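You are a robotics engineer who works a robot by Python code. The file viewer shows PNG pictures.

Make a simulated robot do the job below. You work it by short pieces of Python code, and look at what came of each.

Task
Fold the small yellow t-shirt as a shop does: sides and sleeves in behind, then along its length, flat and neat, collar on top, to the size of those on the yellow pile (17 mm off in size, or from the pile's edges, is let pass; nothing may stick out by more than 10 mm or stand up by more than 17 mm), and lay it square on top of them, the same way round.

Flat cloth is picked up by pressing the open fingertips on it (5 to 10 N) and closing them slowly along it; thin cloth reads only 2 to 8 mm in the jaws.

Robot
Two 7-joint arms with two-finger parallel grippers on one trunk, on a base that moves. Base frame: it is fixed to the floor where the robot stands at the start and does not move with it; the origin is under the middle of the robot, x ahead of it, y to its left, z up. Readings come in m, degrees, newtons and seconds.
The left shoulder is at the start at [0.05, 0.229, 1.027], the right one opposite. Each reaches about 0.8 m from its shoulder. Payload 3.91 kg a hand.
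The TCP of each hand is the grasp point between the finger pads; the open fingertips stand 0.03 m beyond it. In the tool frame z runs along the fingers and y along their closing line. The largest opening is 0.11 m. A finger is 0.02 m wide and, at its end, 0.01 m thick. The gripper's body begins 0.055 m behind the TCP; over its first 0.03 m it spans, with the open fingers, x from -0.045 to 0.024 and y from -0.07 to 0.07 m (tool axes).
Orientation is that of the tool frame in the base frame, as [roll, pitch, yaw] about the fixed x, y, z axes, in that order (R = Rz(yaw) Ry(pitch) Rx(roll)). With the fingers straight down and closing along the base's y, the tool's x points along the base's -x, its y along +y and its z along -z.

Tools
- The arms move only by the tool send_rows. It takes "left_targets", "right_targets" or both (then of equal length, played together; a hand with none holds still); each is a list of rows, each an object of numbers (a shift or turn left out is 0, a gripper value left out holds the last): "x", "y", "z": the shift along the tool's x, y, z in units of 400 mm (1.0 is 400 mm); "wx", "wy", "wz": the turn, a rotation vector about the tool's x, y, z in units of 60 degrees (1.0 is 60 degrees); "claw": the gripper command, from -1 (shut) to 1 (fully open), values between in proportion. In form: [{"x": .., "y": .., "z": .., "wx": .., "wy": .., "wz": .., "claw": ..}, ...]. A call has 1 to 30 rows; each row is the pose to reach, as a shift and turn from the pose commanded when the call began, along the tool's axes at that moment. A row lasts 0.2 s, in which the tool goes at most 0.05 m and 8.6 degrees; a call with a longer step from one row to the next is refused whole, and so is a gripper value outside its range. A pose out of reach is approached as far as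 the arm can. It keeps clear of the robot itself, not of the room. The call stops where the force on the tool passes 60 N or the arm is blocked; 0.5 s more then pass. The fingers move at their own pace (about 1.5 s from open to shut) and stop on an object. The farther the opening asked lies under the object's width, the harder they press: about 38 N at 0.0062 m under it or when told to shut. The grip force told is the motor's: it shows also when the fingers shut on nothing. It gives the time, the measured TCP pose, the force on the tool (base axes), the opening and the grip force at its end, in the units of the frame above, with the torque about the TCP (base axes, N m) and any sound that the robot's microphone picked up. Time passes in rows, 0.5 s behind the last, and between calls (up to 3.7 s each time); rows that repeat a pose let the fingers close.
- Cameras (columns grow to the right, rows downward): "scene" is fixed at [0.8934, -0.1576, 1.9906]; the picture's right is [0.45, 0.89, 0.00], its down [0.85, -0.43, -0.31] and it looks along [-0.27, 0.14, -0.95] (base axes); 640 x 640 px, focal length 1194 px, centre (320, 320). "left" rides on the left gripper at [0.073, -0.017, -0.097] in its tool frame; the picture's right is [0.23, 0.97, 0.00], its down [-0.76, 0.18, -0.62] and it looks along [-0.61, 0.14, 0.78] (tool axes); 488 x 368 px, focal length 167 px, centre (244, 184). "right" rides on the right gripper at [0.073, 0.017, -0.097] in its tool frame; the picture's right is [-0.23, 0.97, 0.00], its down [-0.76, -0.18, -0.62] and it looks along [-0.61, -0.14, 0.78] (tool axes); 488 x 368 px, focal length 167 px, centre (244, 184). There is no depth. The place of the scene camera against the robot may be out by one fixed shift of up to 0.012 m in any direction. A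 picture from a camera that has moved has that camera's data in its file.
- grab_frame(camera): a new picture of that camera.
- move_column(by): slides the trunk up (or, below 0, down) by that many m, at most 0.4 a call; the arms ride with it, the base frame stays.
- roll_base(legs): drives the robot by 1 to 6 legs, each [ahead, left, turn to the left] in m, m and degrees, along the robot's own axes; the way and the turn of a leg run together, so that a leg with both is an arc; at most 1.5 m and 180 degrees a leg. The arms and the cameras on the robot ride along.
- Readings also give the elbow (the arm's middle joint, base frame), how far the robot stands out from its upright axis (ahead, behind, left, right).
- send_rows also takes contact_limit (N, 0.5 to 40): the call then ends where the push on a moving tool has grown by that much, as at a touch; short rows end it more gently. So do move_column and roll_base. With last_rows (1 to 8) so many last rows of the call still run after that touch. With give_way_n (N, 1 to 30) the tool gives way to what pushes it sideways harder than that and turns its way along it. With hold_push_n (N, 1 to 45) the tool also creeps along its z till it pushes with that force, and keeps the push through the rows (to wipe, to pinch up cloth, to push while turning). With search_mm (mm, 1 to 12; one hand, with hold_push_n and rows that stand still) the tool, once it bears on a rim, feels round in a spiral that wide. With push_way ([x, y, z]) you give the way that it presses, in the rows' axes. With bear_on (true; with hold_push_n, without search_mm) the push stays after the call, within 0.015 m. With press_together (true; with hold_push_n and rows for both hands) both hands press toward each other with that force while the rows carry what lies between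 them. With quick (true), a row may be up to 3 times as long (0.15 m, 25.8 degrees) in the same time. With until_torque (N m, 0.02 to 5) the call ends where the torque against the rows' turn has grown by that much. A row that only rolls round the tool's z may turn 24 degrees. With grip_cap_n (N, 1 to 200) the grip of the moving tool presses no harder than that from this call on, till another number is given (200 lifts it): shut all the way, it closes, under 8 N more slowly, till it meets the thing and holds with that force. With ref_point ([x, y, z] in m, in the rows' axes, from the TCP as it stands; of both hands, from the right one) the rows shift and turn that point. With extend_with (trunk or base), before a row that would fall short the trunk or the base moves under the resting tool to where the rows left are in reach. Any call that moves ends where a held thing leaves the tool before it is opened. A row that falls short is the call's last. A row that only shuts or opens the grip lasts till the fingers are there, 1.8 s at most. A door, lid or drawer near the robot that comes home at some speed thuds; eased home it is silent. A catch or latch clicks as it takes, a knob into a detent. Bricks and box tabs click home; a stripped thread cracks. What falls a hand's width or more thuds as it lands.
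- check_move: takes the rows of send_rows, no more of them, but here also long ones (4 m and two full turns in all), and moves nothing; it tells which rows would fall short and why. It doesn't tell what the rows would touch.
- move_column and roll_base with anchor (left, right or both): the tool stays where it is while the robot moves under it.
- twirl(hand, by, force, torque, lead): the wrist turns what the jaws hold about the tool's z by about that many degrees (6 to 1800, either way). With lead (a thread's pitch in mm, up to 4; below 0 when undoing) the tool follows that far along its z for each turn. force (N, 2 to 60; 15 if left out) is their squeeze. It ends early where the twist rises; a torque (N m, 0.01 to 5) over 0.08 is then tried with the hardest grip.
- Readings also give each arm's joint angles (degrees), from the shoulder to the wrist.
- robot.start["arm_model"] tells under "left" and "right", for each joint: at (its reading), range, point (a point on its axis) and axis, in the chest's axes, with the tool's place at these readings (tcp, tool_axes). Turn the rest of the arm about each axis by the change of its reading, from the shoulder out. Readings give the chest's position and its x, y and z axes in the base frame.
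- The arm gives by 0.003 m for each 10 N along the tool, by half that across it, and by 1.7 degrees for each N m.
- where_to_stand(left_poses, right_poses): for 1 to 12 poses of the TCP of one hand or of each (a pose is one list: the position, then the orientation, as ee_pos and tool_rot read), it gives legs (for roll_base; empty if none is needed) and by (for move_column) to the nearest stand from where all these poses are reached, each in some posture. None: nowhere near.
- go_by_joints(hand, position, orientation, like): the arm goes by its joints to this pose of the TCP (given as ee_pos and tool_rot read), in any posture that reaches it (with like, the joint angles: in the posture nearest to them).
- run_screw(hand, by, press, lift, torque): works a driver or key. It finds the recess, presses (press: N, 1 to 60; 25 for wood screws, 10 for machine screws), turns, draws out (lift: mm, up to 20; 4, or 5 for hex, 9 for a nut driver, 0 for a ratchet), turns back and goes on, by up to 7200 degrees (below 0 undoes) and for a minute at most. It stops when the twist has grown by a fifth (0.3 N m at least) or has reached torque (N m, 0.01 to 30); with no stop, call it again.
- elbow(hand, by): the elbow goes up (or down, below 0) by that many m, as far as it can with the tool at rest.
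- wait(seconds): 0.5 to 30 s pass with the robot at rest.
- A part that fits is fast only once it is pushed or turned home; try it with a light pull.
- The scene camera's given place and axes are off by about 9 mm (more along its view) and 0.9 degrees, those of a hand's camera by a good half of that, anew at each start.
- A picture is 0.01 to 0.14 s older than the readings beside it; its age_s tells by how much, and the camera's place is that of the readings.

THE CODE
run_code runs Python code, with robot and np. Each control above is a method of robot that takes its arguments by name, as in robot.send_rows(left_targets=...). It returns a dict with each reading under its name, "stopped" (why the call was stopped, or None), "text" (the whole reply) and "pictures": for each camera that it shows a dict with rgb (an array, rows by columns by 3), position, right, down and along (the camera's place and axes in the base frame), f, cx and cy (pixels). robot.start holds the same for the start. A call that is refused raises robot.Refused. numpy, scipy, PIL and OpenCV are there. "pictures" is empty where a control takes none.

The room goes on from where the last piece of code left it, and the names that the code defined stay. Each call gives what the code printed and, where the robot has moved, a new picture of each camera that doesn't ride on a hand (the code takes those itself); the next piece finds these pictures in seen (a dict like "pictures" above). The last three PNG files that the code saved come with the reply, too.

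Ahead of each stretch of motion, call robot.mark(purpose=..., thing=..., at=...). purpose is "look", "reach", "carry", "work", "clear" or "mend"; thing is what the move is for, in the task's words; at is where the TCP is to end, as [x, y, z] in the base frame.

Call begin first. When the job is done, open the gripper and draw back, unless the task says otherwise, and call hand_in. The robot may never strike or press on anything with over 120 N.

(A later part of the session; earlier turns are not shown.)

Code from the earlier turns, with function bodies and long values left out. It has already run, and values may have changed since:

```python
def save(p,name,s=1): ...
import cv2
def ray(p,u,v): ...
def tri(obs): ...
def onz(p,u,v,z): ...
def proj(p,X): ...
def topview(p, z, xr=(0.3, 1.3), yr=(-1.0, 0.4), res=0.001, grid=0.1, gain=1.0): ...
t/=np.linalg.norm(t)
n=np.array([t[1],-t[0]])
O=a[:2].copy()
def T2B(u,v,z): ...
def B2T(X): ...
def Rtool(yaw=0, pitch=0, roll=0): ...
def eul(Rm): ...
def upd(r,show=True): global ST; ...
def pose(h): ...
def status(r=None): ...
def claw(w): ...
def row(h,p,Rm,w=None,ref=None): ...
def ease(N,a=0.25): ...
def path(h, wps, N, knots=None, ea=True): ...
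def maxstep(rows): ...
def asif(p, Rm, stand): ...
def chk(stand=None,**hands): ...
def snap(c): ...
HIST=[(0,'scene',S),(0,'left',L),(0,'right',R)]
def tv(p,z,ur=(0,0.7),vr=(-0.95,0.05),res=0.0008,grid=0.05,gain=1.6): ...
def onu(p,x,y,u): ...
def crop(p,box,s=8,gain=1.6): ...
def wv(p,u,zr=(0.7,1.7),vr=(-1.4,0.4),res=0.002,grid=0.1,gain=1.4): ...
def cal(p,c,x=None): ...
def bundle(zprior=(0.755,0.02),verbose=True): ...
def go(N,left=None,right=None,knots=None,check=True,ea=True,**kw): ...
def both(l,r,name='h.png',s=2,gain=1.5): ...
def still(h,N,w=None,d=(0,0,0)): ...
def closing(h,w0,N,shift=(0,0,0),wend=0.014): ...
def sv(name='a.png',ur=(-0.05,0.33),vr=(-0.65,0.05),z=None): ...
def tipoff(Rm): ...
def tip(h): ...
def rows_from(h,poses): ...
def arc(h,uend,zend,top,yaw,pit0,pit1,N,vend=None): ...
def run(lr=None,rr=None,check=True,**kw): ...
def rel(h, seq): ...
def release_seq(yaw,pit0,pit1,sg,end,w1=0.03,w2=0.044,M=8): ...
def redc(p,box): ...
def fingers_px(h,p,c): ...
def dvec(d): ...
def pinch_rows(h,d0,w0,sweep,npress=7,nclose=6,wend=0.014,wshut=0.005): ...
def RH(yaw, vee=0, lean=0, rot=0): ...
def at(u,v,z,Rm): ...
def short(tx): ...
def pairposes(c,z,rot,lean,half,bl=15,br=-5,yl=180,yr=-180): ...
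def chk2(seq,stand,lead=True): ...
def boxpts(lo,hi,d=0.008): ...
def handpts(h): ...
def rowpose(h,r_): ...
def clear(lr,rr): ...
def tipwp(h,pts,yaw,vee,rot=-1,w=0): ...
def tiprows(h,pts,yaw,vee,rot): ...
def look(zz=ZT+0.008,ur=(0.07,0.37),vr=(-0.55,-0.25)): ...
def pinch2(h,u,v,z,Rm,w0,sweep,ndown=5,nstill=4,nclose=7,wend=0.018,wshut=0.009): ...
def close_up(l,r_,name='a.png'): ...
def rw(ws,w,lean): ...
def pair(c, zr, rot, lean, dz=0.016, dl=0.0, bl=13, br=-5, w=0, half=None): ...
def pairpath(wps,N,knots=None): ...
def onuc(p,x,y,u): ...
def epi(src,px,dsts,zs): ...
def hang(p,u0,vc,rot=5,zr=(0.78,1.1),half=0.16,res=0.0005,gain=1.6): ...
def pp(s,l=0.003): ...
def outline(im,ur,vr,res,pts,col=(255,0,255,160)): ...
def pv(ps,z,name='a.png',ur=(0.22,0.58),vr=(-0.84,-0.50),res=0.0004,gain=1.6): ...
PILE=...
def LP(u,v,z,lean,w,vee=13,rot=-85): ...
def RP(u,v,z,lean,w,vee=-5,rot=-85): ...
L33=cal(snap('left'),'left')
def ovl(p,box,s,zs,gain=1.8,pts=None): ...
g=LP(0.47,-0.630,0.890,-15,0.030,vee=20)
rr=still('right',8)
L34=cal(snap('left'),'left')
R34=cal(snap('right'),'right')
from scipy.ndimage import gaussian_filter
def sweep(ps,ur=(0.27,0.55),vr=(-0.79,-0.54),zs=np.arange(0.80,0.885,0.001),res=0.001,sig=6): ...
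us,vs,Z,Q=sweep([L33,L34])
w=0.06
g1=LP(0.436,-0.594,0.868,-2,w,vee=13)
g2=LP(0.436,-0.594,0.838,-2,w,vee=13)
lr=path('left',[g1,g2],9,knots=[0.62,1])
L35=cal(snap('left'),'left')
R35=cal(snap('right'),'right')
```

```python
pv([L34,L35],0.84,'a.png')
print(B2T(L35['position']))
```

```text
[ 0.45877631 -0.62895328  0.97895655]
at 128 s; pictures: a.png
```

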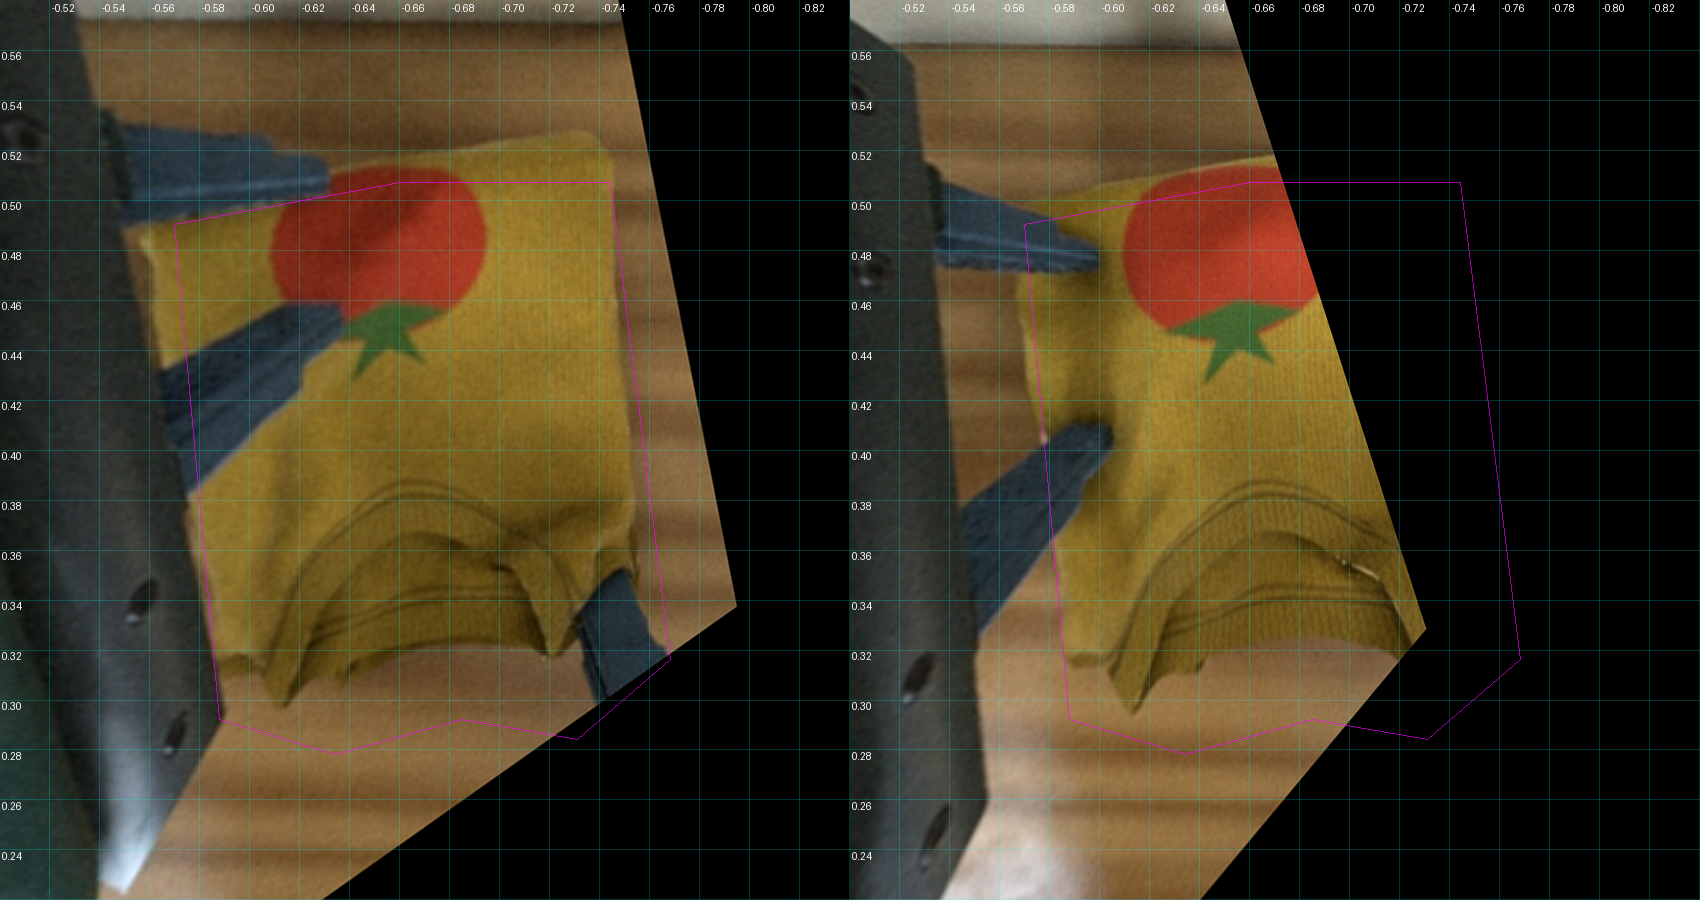

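```python
s_=np.r_[0,0,ease(7)]
lr=rel('left',[(-0.018*s,-0.005*s,-0.0025*min(1,(i+1)/2),None,None) for i,s in enumerate(s_)])
rr=rel('right',[(-0.028*s,-0.006*s,0.001*min(1,(i+1)/2),None,None) for i,s in enumerate(s_)])
print(clear(lr,rr))
robot.mark(purpose='carry',thing='yellow t-shirt (square it on the pile)',at=[float(x) for x in rowpose('right',rr[-1])[0]])
run(lr,rr)
L36=cal(snap('left'),'left');R36=cal(snap('right'),'right')
both(L36,R36,'h.png',s=2,gain=1.5)
pv([L35,L36],0.84,'a.png')
ovl(R36,(140,85,350,225),7,[0.785,0.812,0.825,0.845]).save('b.png')
print(tip('left'),tip('right'))
```

```text
hands apart 0.107, top under shelf 1.118
[(0.0032, 0.0), (0.0049, 0.0)]
t 130.5 stopped None
left uvz [ 0.4173 -0.5922  0.8657] z [ 0.06 -0.22 -0.97] x [ 0.07 -0.97  0.23] F [0.2 0.1 0.9] w 0.0603 g 0.1 q [92.7, 3.1, -91.4, 41.0, -79.1, 80.7, -48.0] elb [ 0.16 -0.38  1.04]
right uvz [ 0.2913 -0.7481  0.851 ] z [ 0.75  0.15 -0.64] x [ 0.15 -0.99 -0.06] F [1.3 0.5 0.5] w 0.0043 g 37.9 q [73.6, 50.2, -83.2, 125.9, -148.3, 70.9, 165.3] elb [ 0.05 -1.06  0.97]
base [-0.202 -0.609] -0.1 chest [0.204, -0.2965, 1.0292]
[ 0.41902073 -0.59885504  0.83650426] [ 0.31378792 -0.7436257   0.83166646]
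at 131 s; pictures: scene, h.png, a.png, b.png
```

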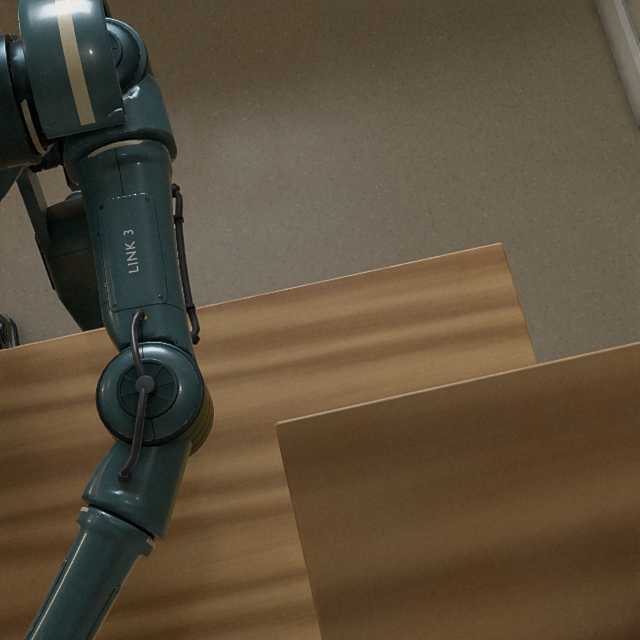

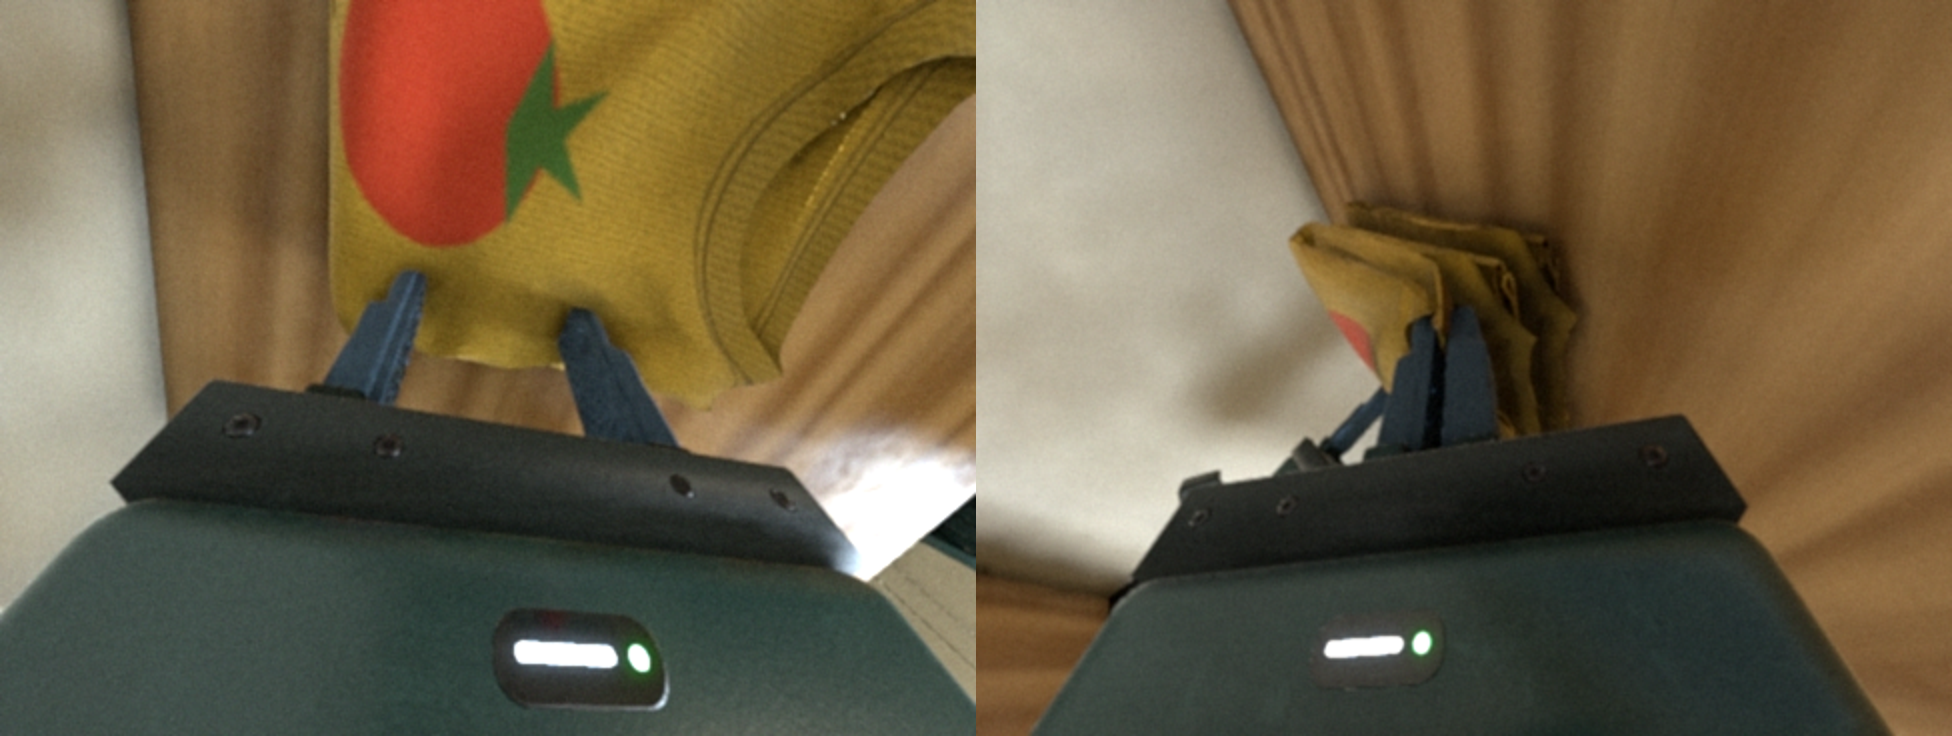

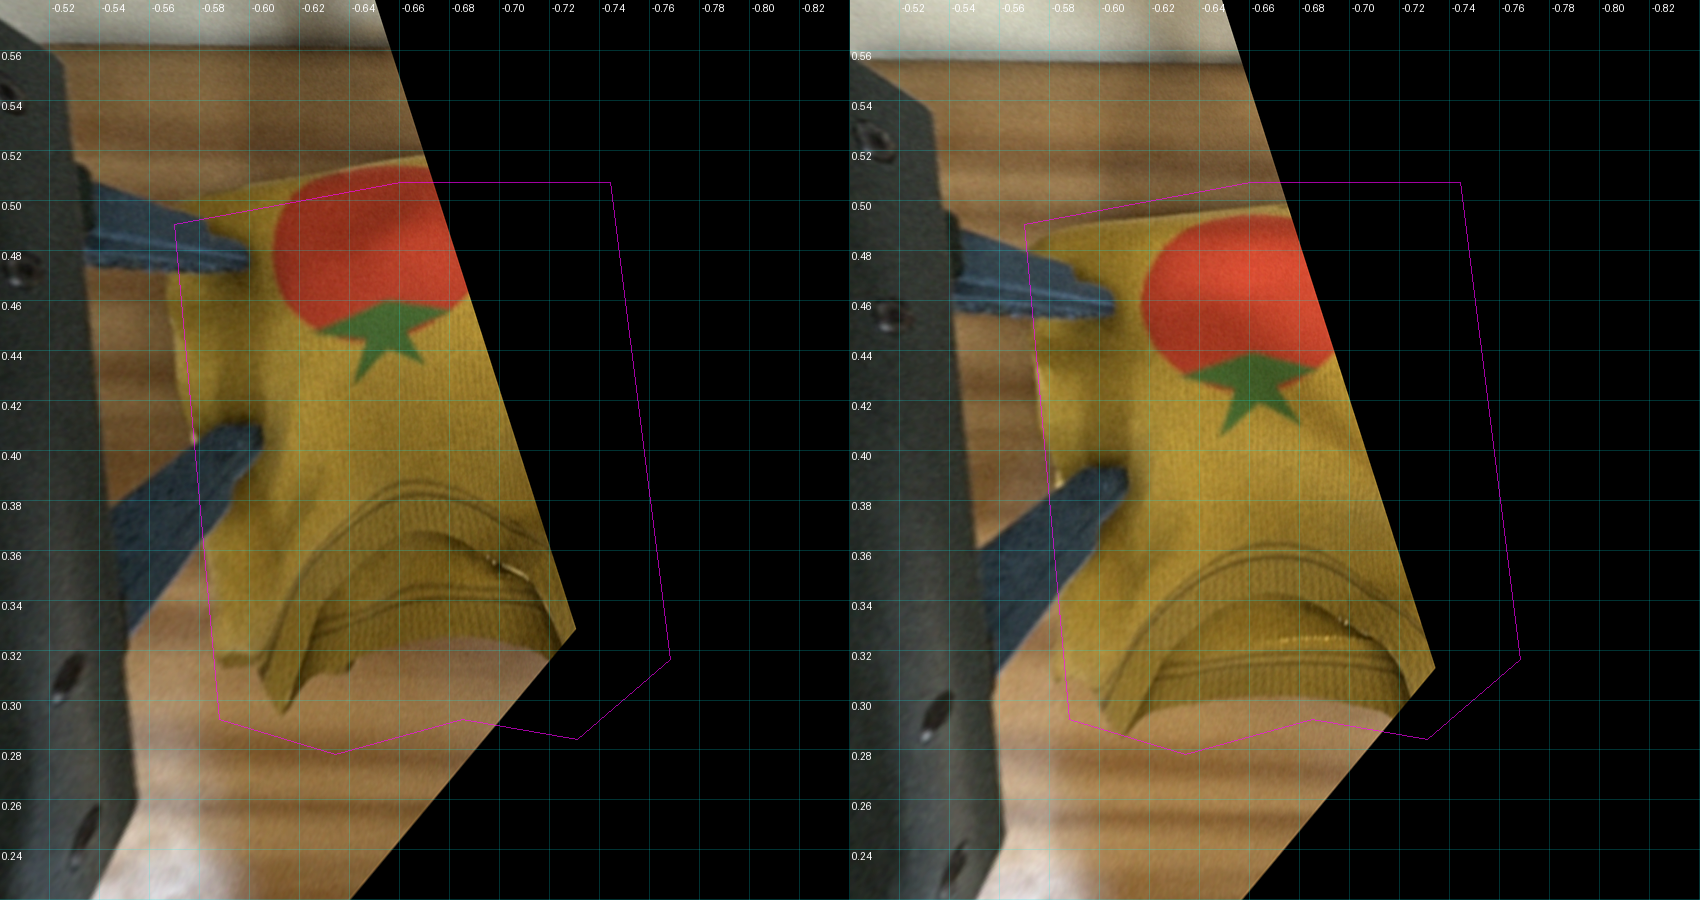

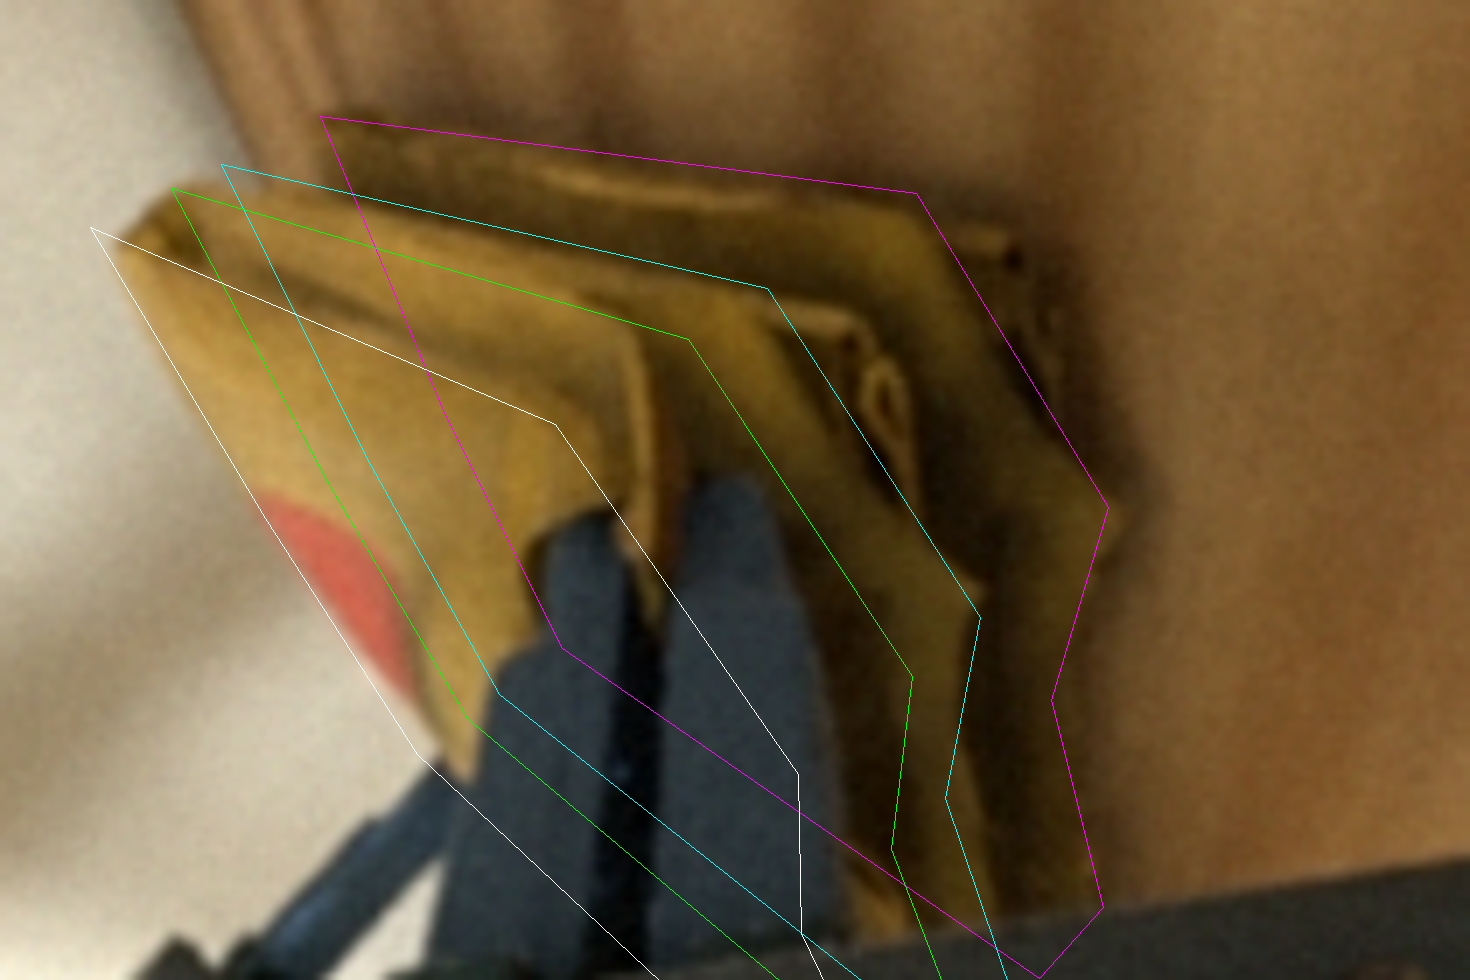

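```python
p,Rm=pose('right');y=Rm[:,1];z=Rm[:,2]
seq=[]
for i,(w_,sh) in enumerate([(0.018,0.002),(0.018,0.0045),(0.018,0.007),(0.018,0.007)]): seq.append((p-y*sh,Rm,w_))
for s in ease(6): seq.append((p-y*0.007-z*0.042*s,Rm,0.018))
rr=rows_from('right',seq)
lr=rel('left',[(0,0,-0.004*min(1,(i+1)/3),None,None) for i in range(len(rr))])
print(clear(lr,rr))
robot.mark(purpose='clear',thing='yellow t-shirt (let go of its right corner)',at=[float(x) for x in seq[-1][0]])
run(lr,rr)
L37=cal(snap('left'),'left');R37=cal(snap('right'),'right')
both(L37,R37,'h.png',s=2,gain=1.5)
pv([L36,L37],0.84,'a.png')
ovl(R37,(140,85,350,225),7,[0.812,0.825,0.845]).save('b.png')
print(tip('left'),tip('right'))
```

```text
hands apart 0.112, top under shelf 1.115
[(0.0013, 0.0), (0.0085, 0.0)]
t 133.0 stopped None
left uvz [ 0.4171 -0.5922  0.8623] z [ 0.06 -0.22 -0.97] x [ 0.07 -0.97  0.23] F [0.2 0.  2.6] w 0.0603 g 0.0 q [92.4, 3.1, -91.5, 41.0, -79.2, 80.4, -48.1] elb [ 0.16 -0.38  1.04]
right uvz [ 0.2637 -0.7543  0.8834] z [ 0.75  0.15 -0.64] x [ 0.15 -0.99 -0.06] F [ 0.4 -0.6 -0.4] w 0.0182 g 0.1 q [75.9, 53.2, -79.9, 132.8, -143.6, 75.9, 165.3] elb [ 0.04 -1.07  0.98]
base [-0.202 -0.609] -0.1 chest [0.2038, -0.2965, 1.0292]
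[ 0.41881492 -0.59890607  0.83310426] [ 0.286173   -0.7498439   0.86406646]
at 133 s; pictures: scene, h.png, a.png, b.png
```

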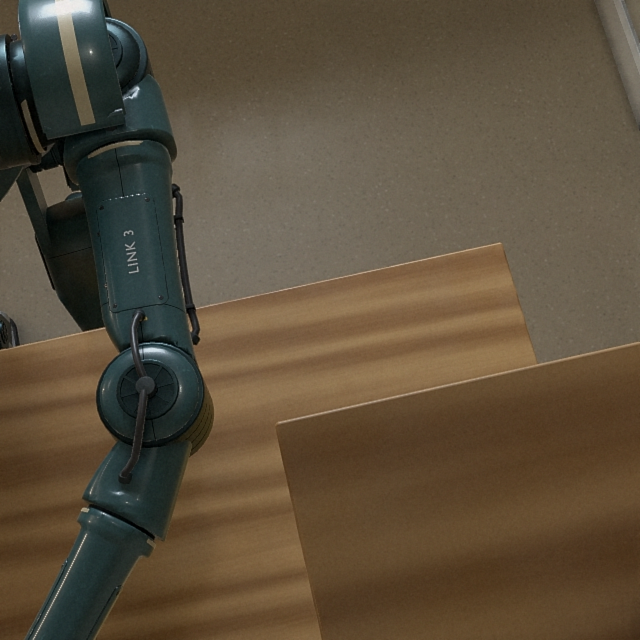

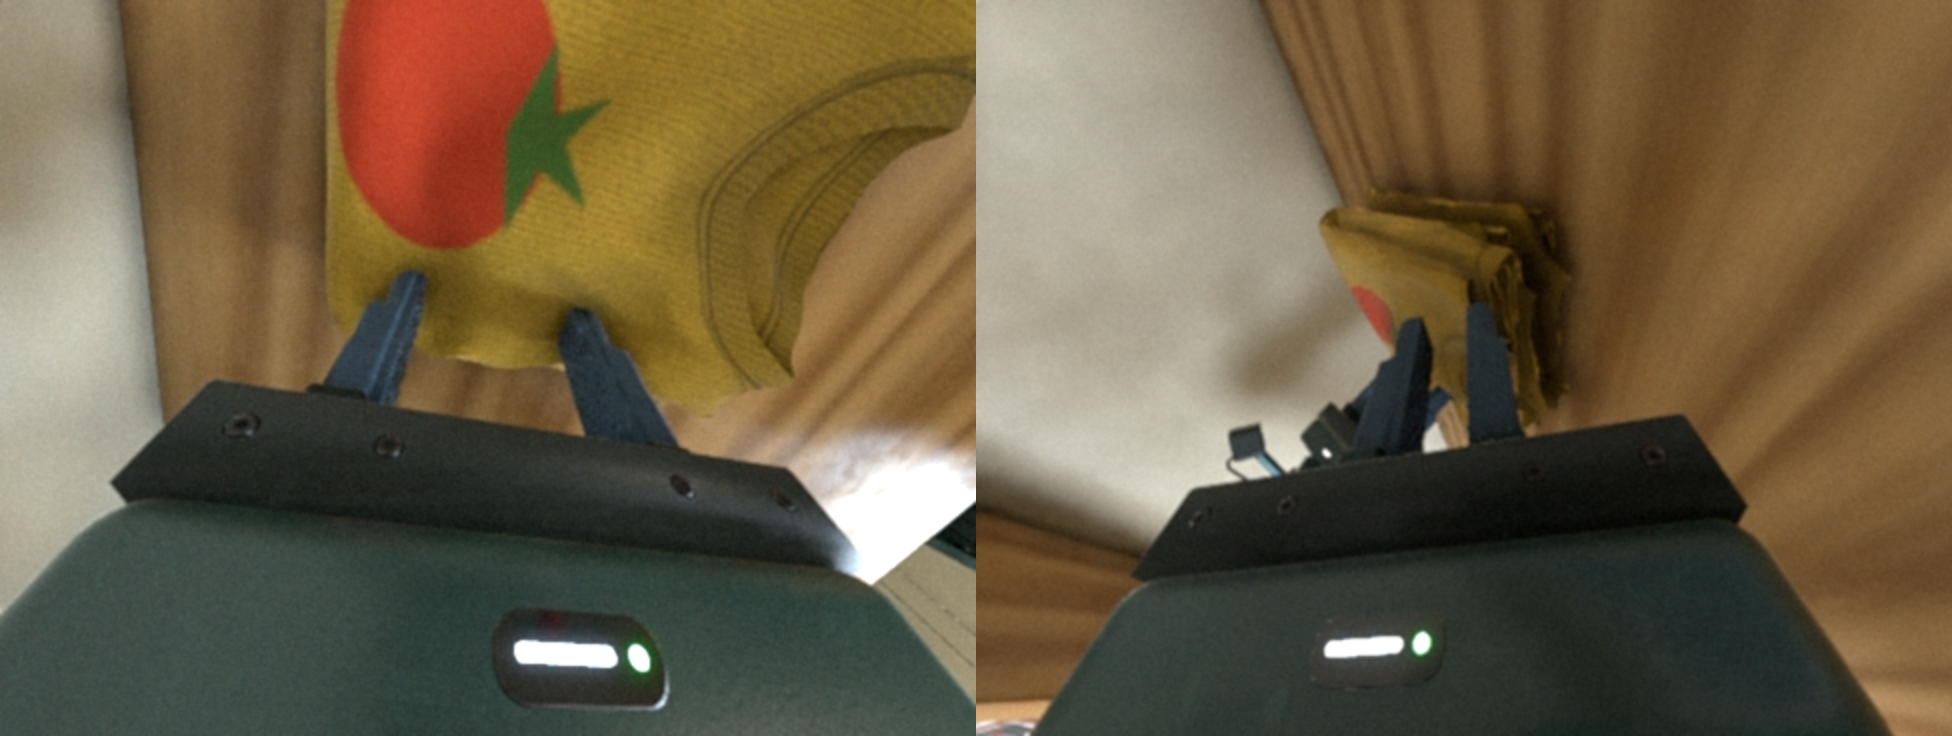

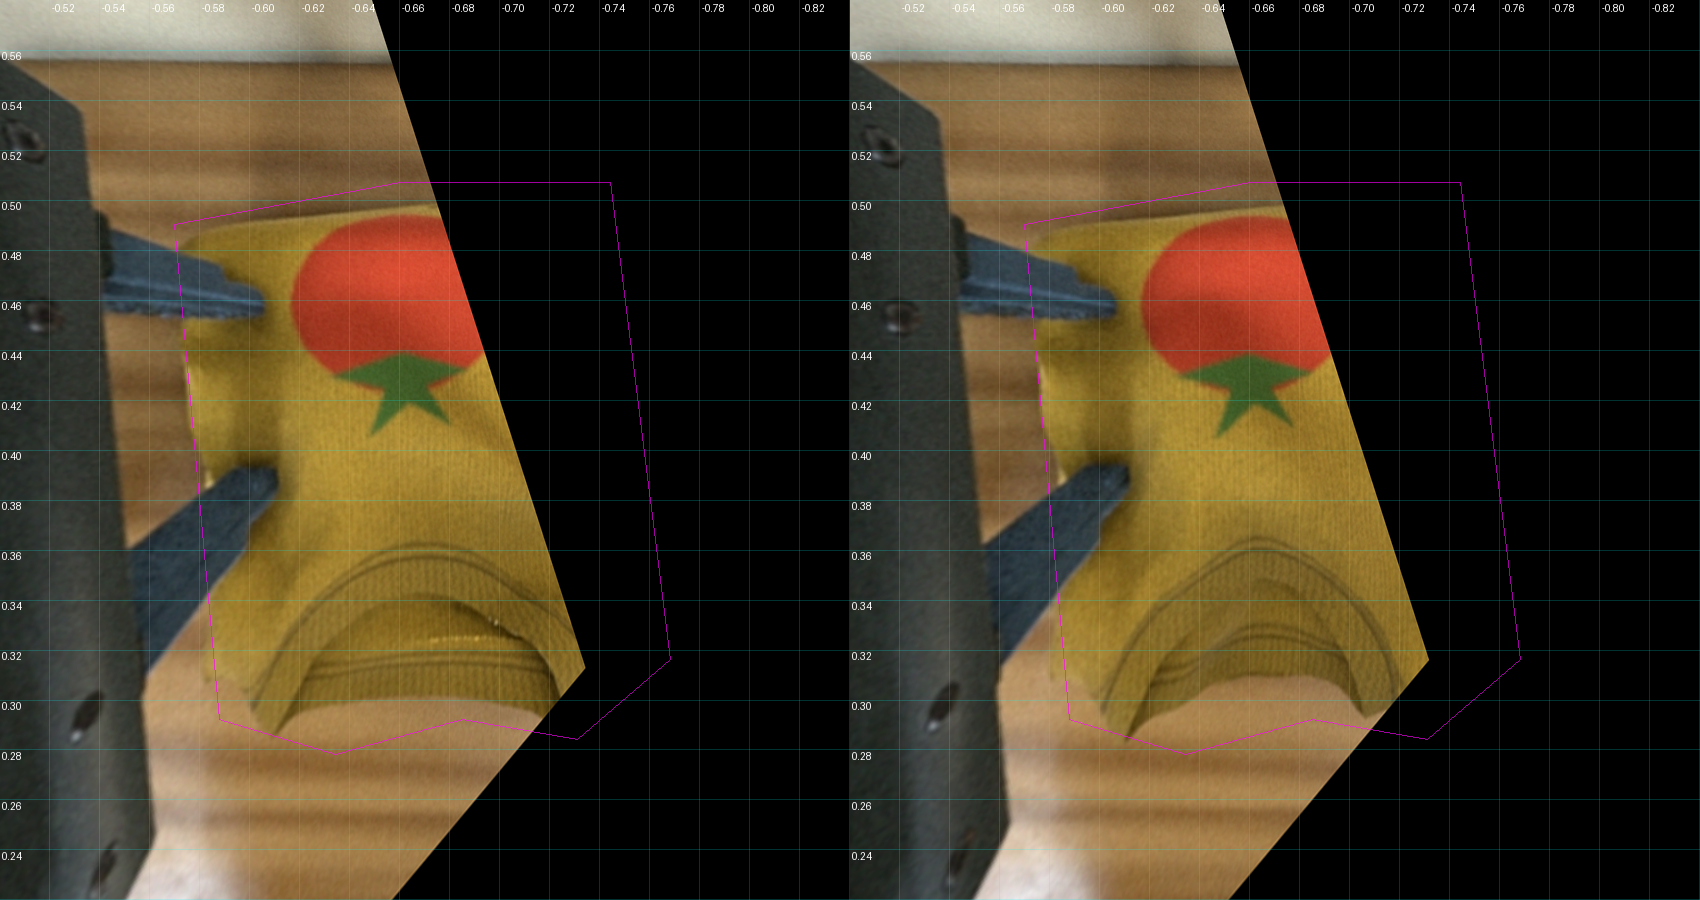

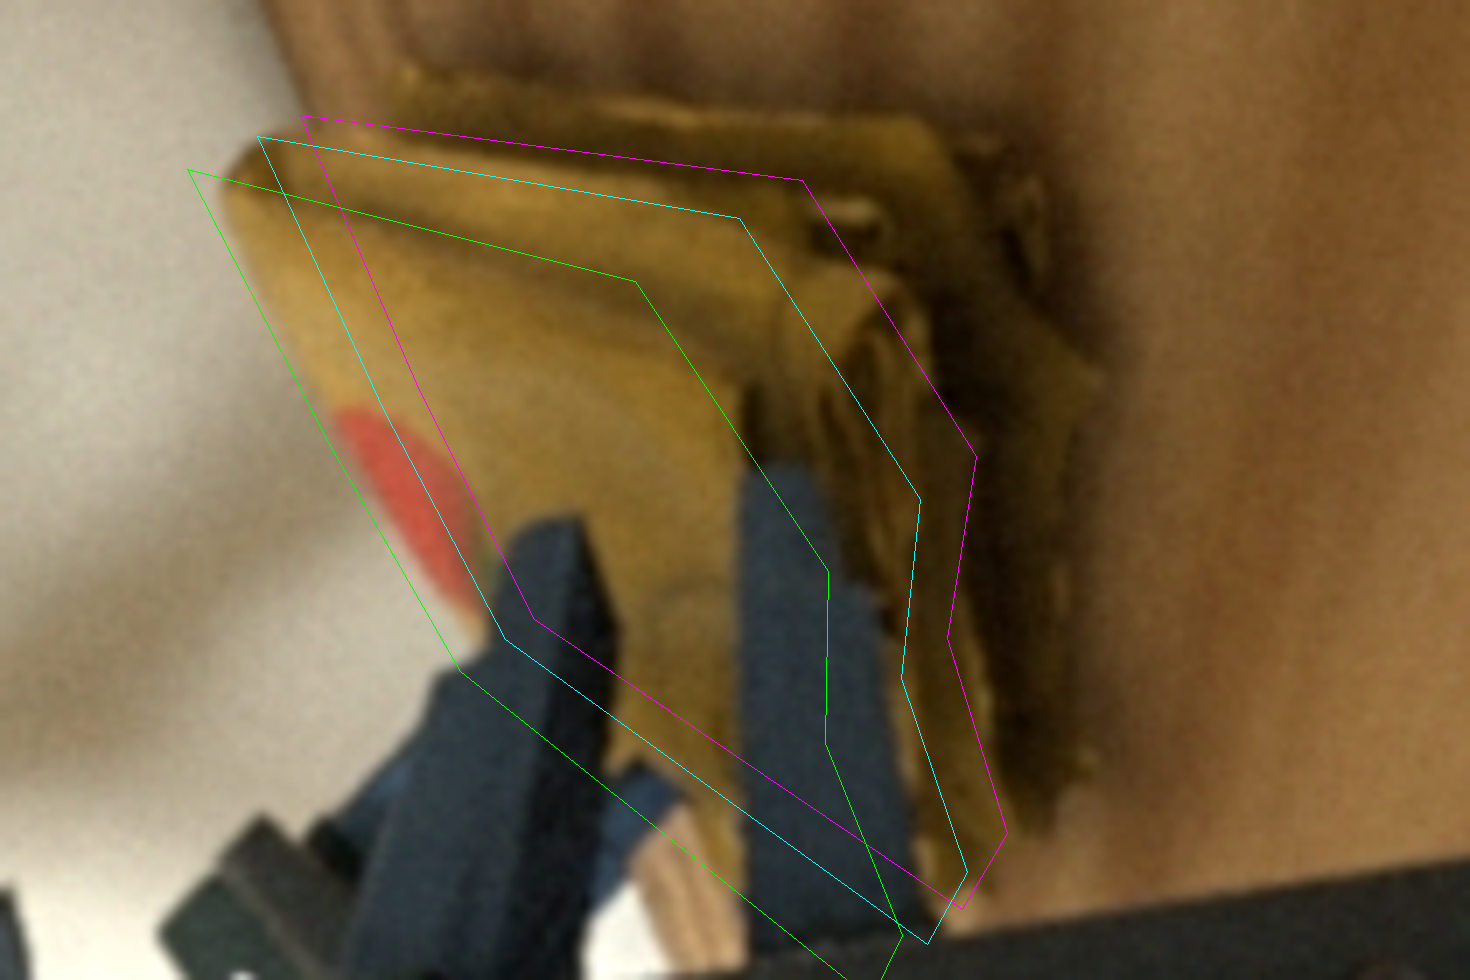

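```python
w=0.06
g1=LP(0.419,-0.598,0.862,-2,w,vee=13);g2=LP(0.365,-0.622,0.905,0,0.08,vee=22)
lr=path('left',[g1,g2],8,knots=[0.4,1])
print(clear(lr,still('right',8)))
robot.mark(purpose='clear',thing='yellow t-shirt (lift off and check it)',at=[float(x) for x in g2[0]])
run(lr)
L38=cal(snap('left'),'left');R38=cal(snap('right'),'right')
both(L38,R38,'h.png',s=2,gain=1.5)
pv([L38],0.84,'a.png',res=0.0003)
crop(R38,(150,85,320,225),8,2.0).save('b.png')
print(B2T(L38['position']))
```

```text
hands apart 0.099, top under shelf 1.181
[(0.021, 2.33)]
t 135.0 stopped None
left uvz [ 0.3637 -0.6115  0.9323] z [ 0.03 -0.37 -0.93] x [ 0.09 -0.93  0.37] F [-0.2  0.3  0.6] w 0.0803 g 0.1 q [97.7, 13.2, -87.8, 62.5, -72.6, 79.3, -34.9] elb [ 0.15 -0.33  1.07]
right uvz [ 0.264  -0.7543  0.8831] z [ 0.75  0.15 -0.64] x [ 0.15 -0.99 -0.06] F [ 0.1 -0.4 -0.4] w 0.0182 g 0.0 q [75.9, 53.2, -80.0, 132.8, -143.6, 75.8, 165.3] elb [ 0.04 -1.07  0.98]
base [-0.202 -0.609] -0.1 chest [0.2039, -0.2965, 1.0292]
[ 0.39105745 -0.63658177  1.04729849]
at 135 s; pictures: scene, h.png, a.png, b.png
```

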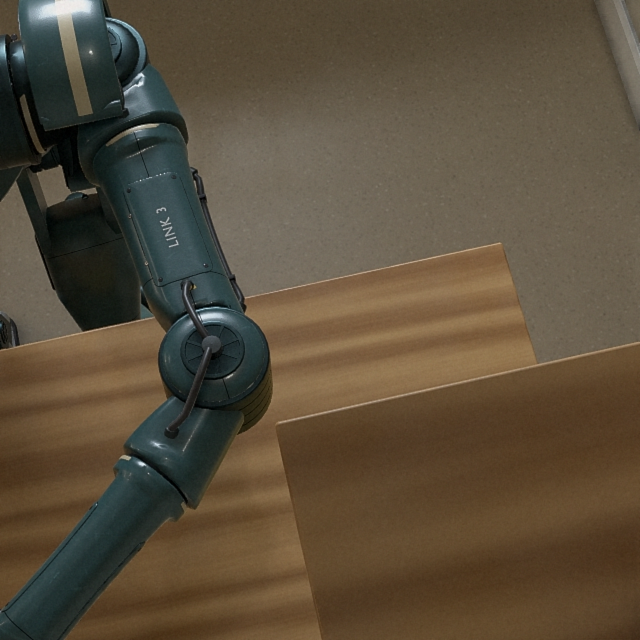

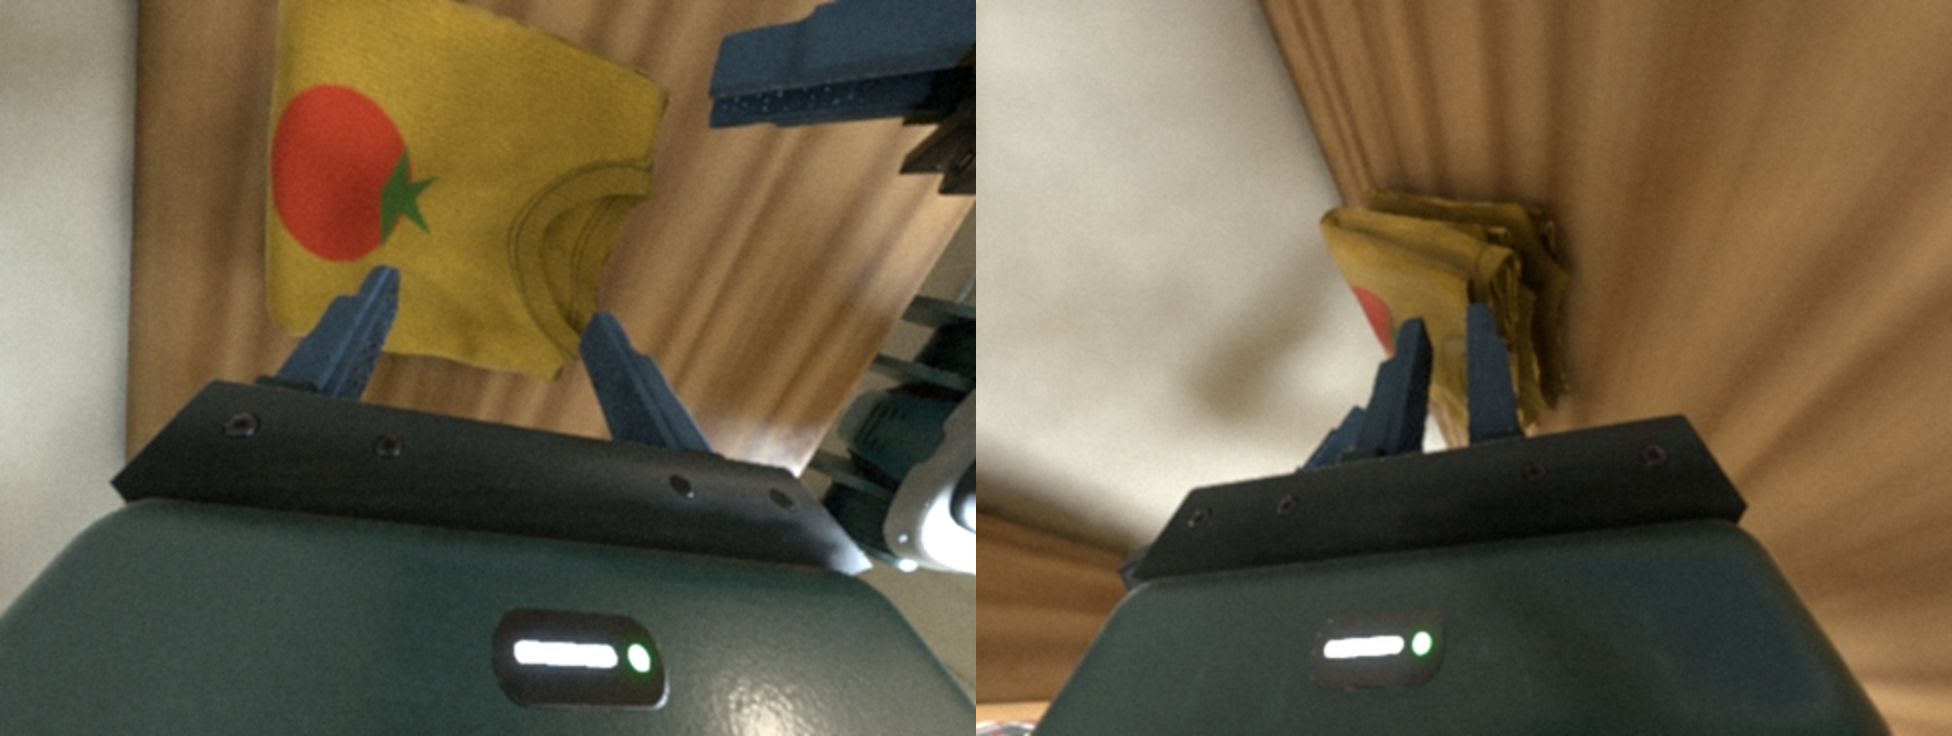

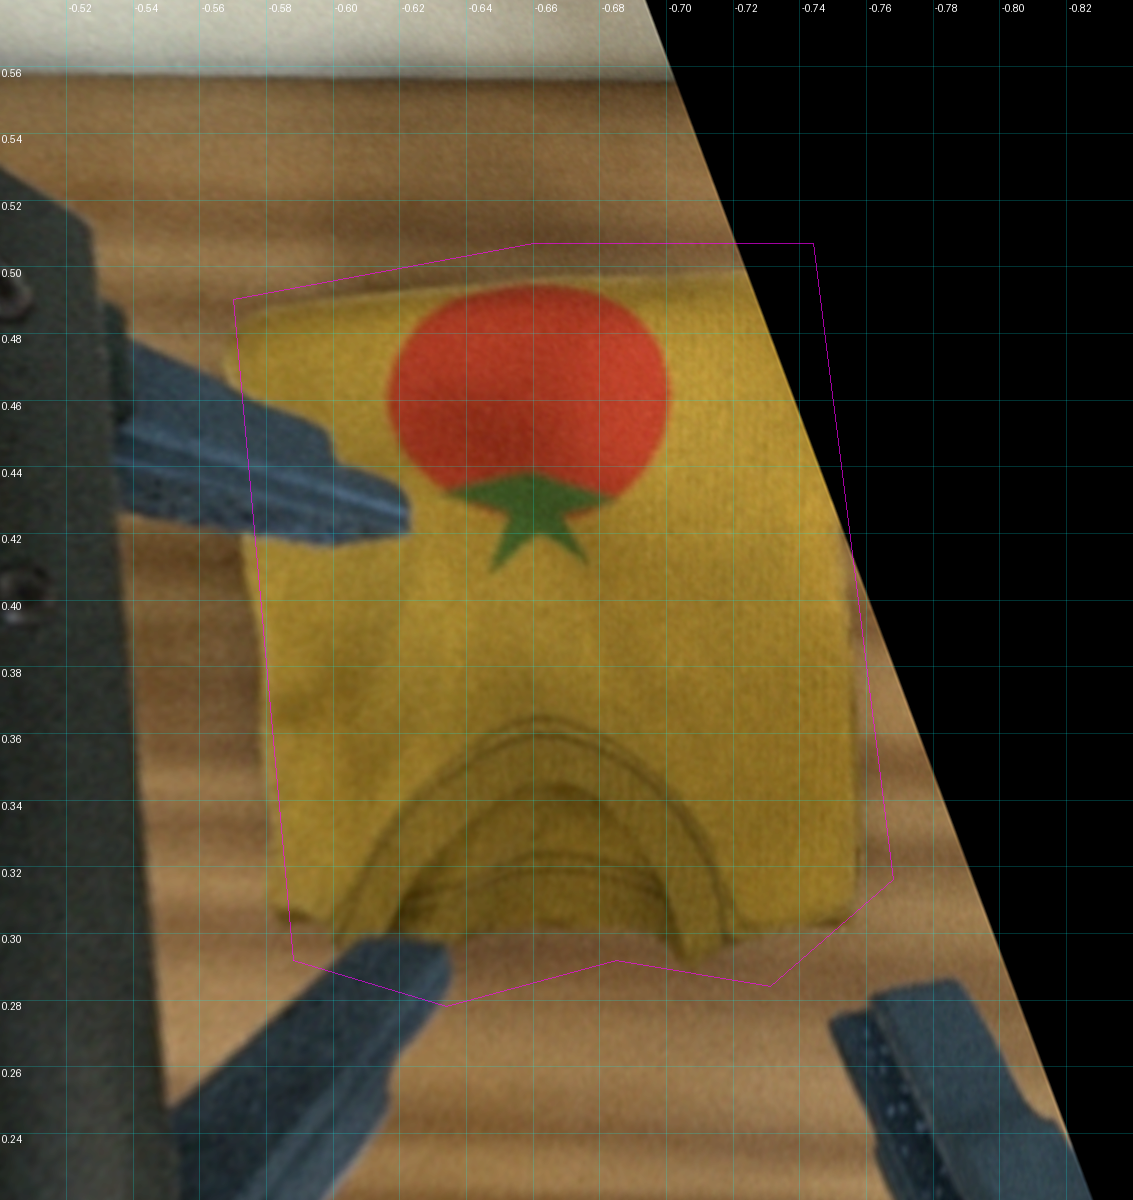

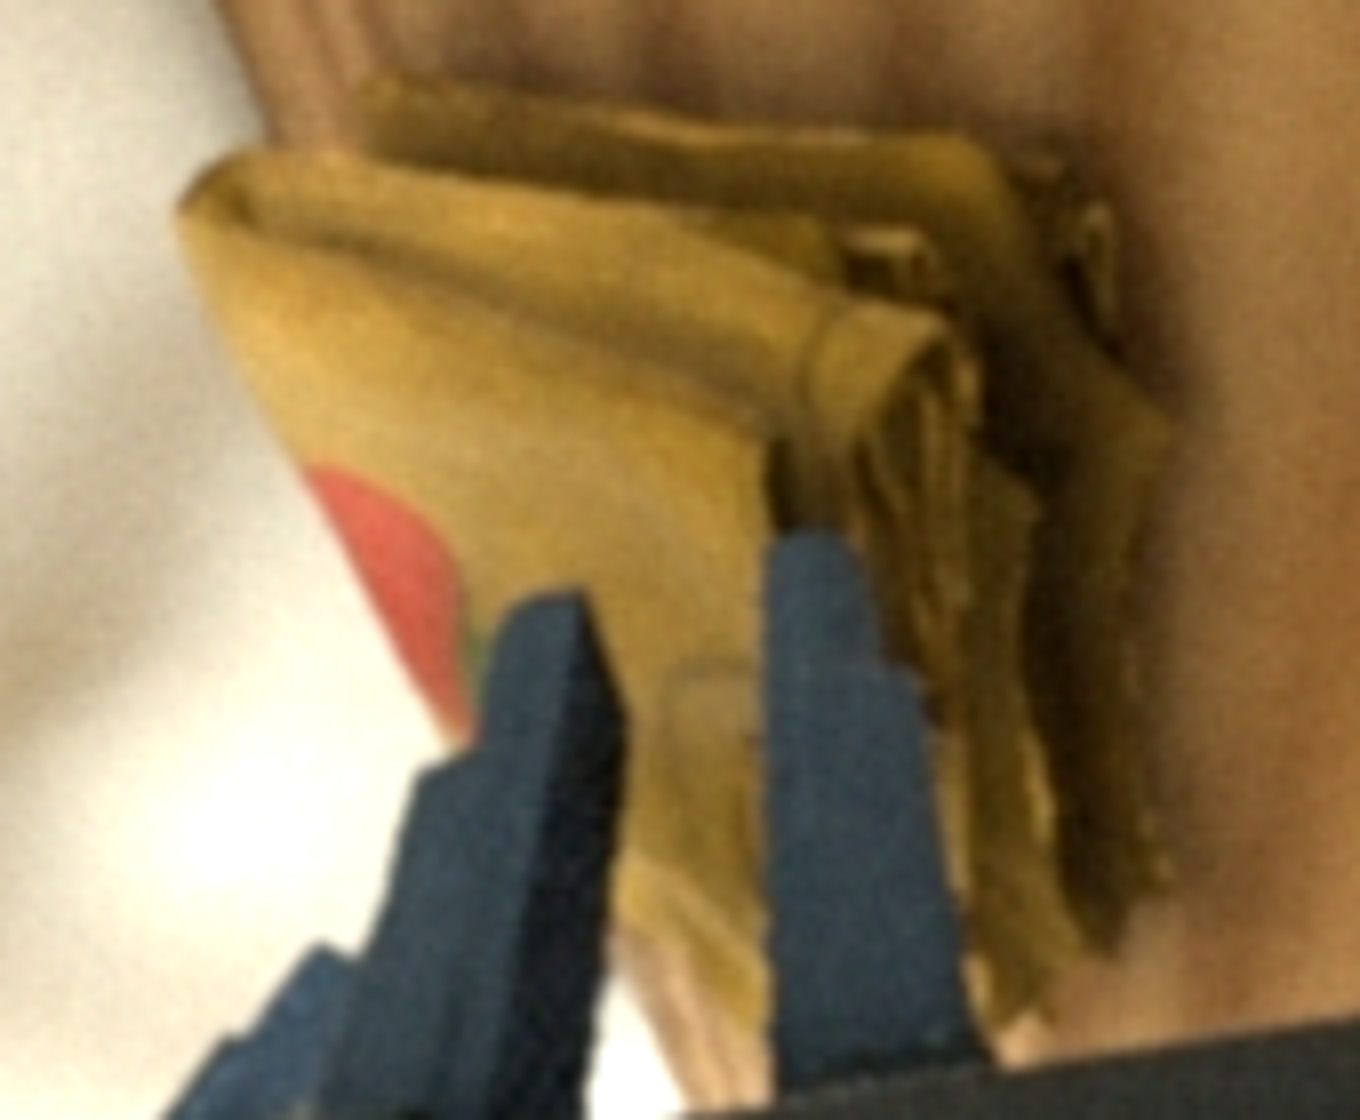

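```python
out=[]
for i,(tt,c,p) in enumerate(HIST):
    if c=='scene':continue
    q=cal(p,c);X=np.array([T2B(u,v,0.812) for u,v in PILE]);uv,w=proj(q,X)
    ok=((uv[:,0]>0)&(uv[:,0]<488)&(uv[:,1]>0)&(uv[:,1]<230)&(w>0)).sum()
    if ok>=2 and tt<116: print(i,tt,c,ok,B2T(q['position']).round(3))
```

```text
2 0 right 5 [-0.213 -0.464  1.207]
3 2.4 left 3 [-0.269 -0.167  1.11 ]
4 2.4 right 8 [-0.105 -0.395  1.116]
5 4.2 left 6 [-0.04  -0.251  1.11 ]
6 4.2 right 8 [ 0.064 -0.51   1.116]
16 21.0 right 2 [ 0.104 -0.439  0.921]
22 29.0 right 8 [ 0.265 -0.439  1.036]
26 35.6 right 8 [ 0.265 -0.439  1.037]
33 49.6 right 4 [ 0.209 -0.444  0.906]
36 53.7 right 6 [ 0.25  -0.446  1.005]
39 58.1 right 3 [ 0.356 -0.556  0.928]
42 64.1 right 2 [ 0.355 -0.544  0.907]
44 67.8 left 5 [ 0.177 -0.567  1.125]
45 67.8 right 5 [ 0.355 -0.62   1.113]
67 97.1 left 5 [ 0.177 -0.455  1.14 ]
68 97.1 right 3 [ 0.346 -0.524  1.107]
70 102.7 left 2 [ 0.142 -0.44   1.146]
71 102.7 right 2 [ 0.141 -0.621  1.085]
73 106.2 left 8 [ 0.142 -0.652  1.146]
74 106.2 right 8 [ 0.14  -0.832  1.086]
75 109.6 left 3 [ 0.413 -0.639  1.15 ]
76 109.6 right 3 [ 0.413 -0.819  1.082]
77 115.2 left 5 [ 0.256 -0.652  0.961]
78 115.2 right 6 [ 0.265 -0.829  0.914]
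at 135 s; pictures: none, as the robot has not moved
```

```python
C=lambda i:cal(HIST[i][2],HIST[i][1])
pv([C(45),C(44),C(68)],0.812,'a.png',res=0.00052)
pv([C(75),C(76),C(74)],0.812,'b.png',res=0.00052)
pv([C(26),C(36),C(77)],0.812,'c.png',res=0.00052)
```

```text
at 135 s; pictures: a.png, b.png, c.png
```

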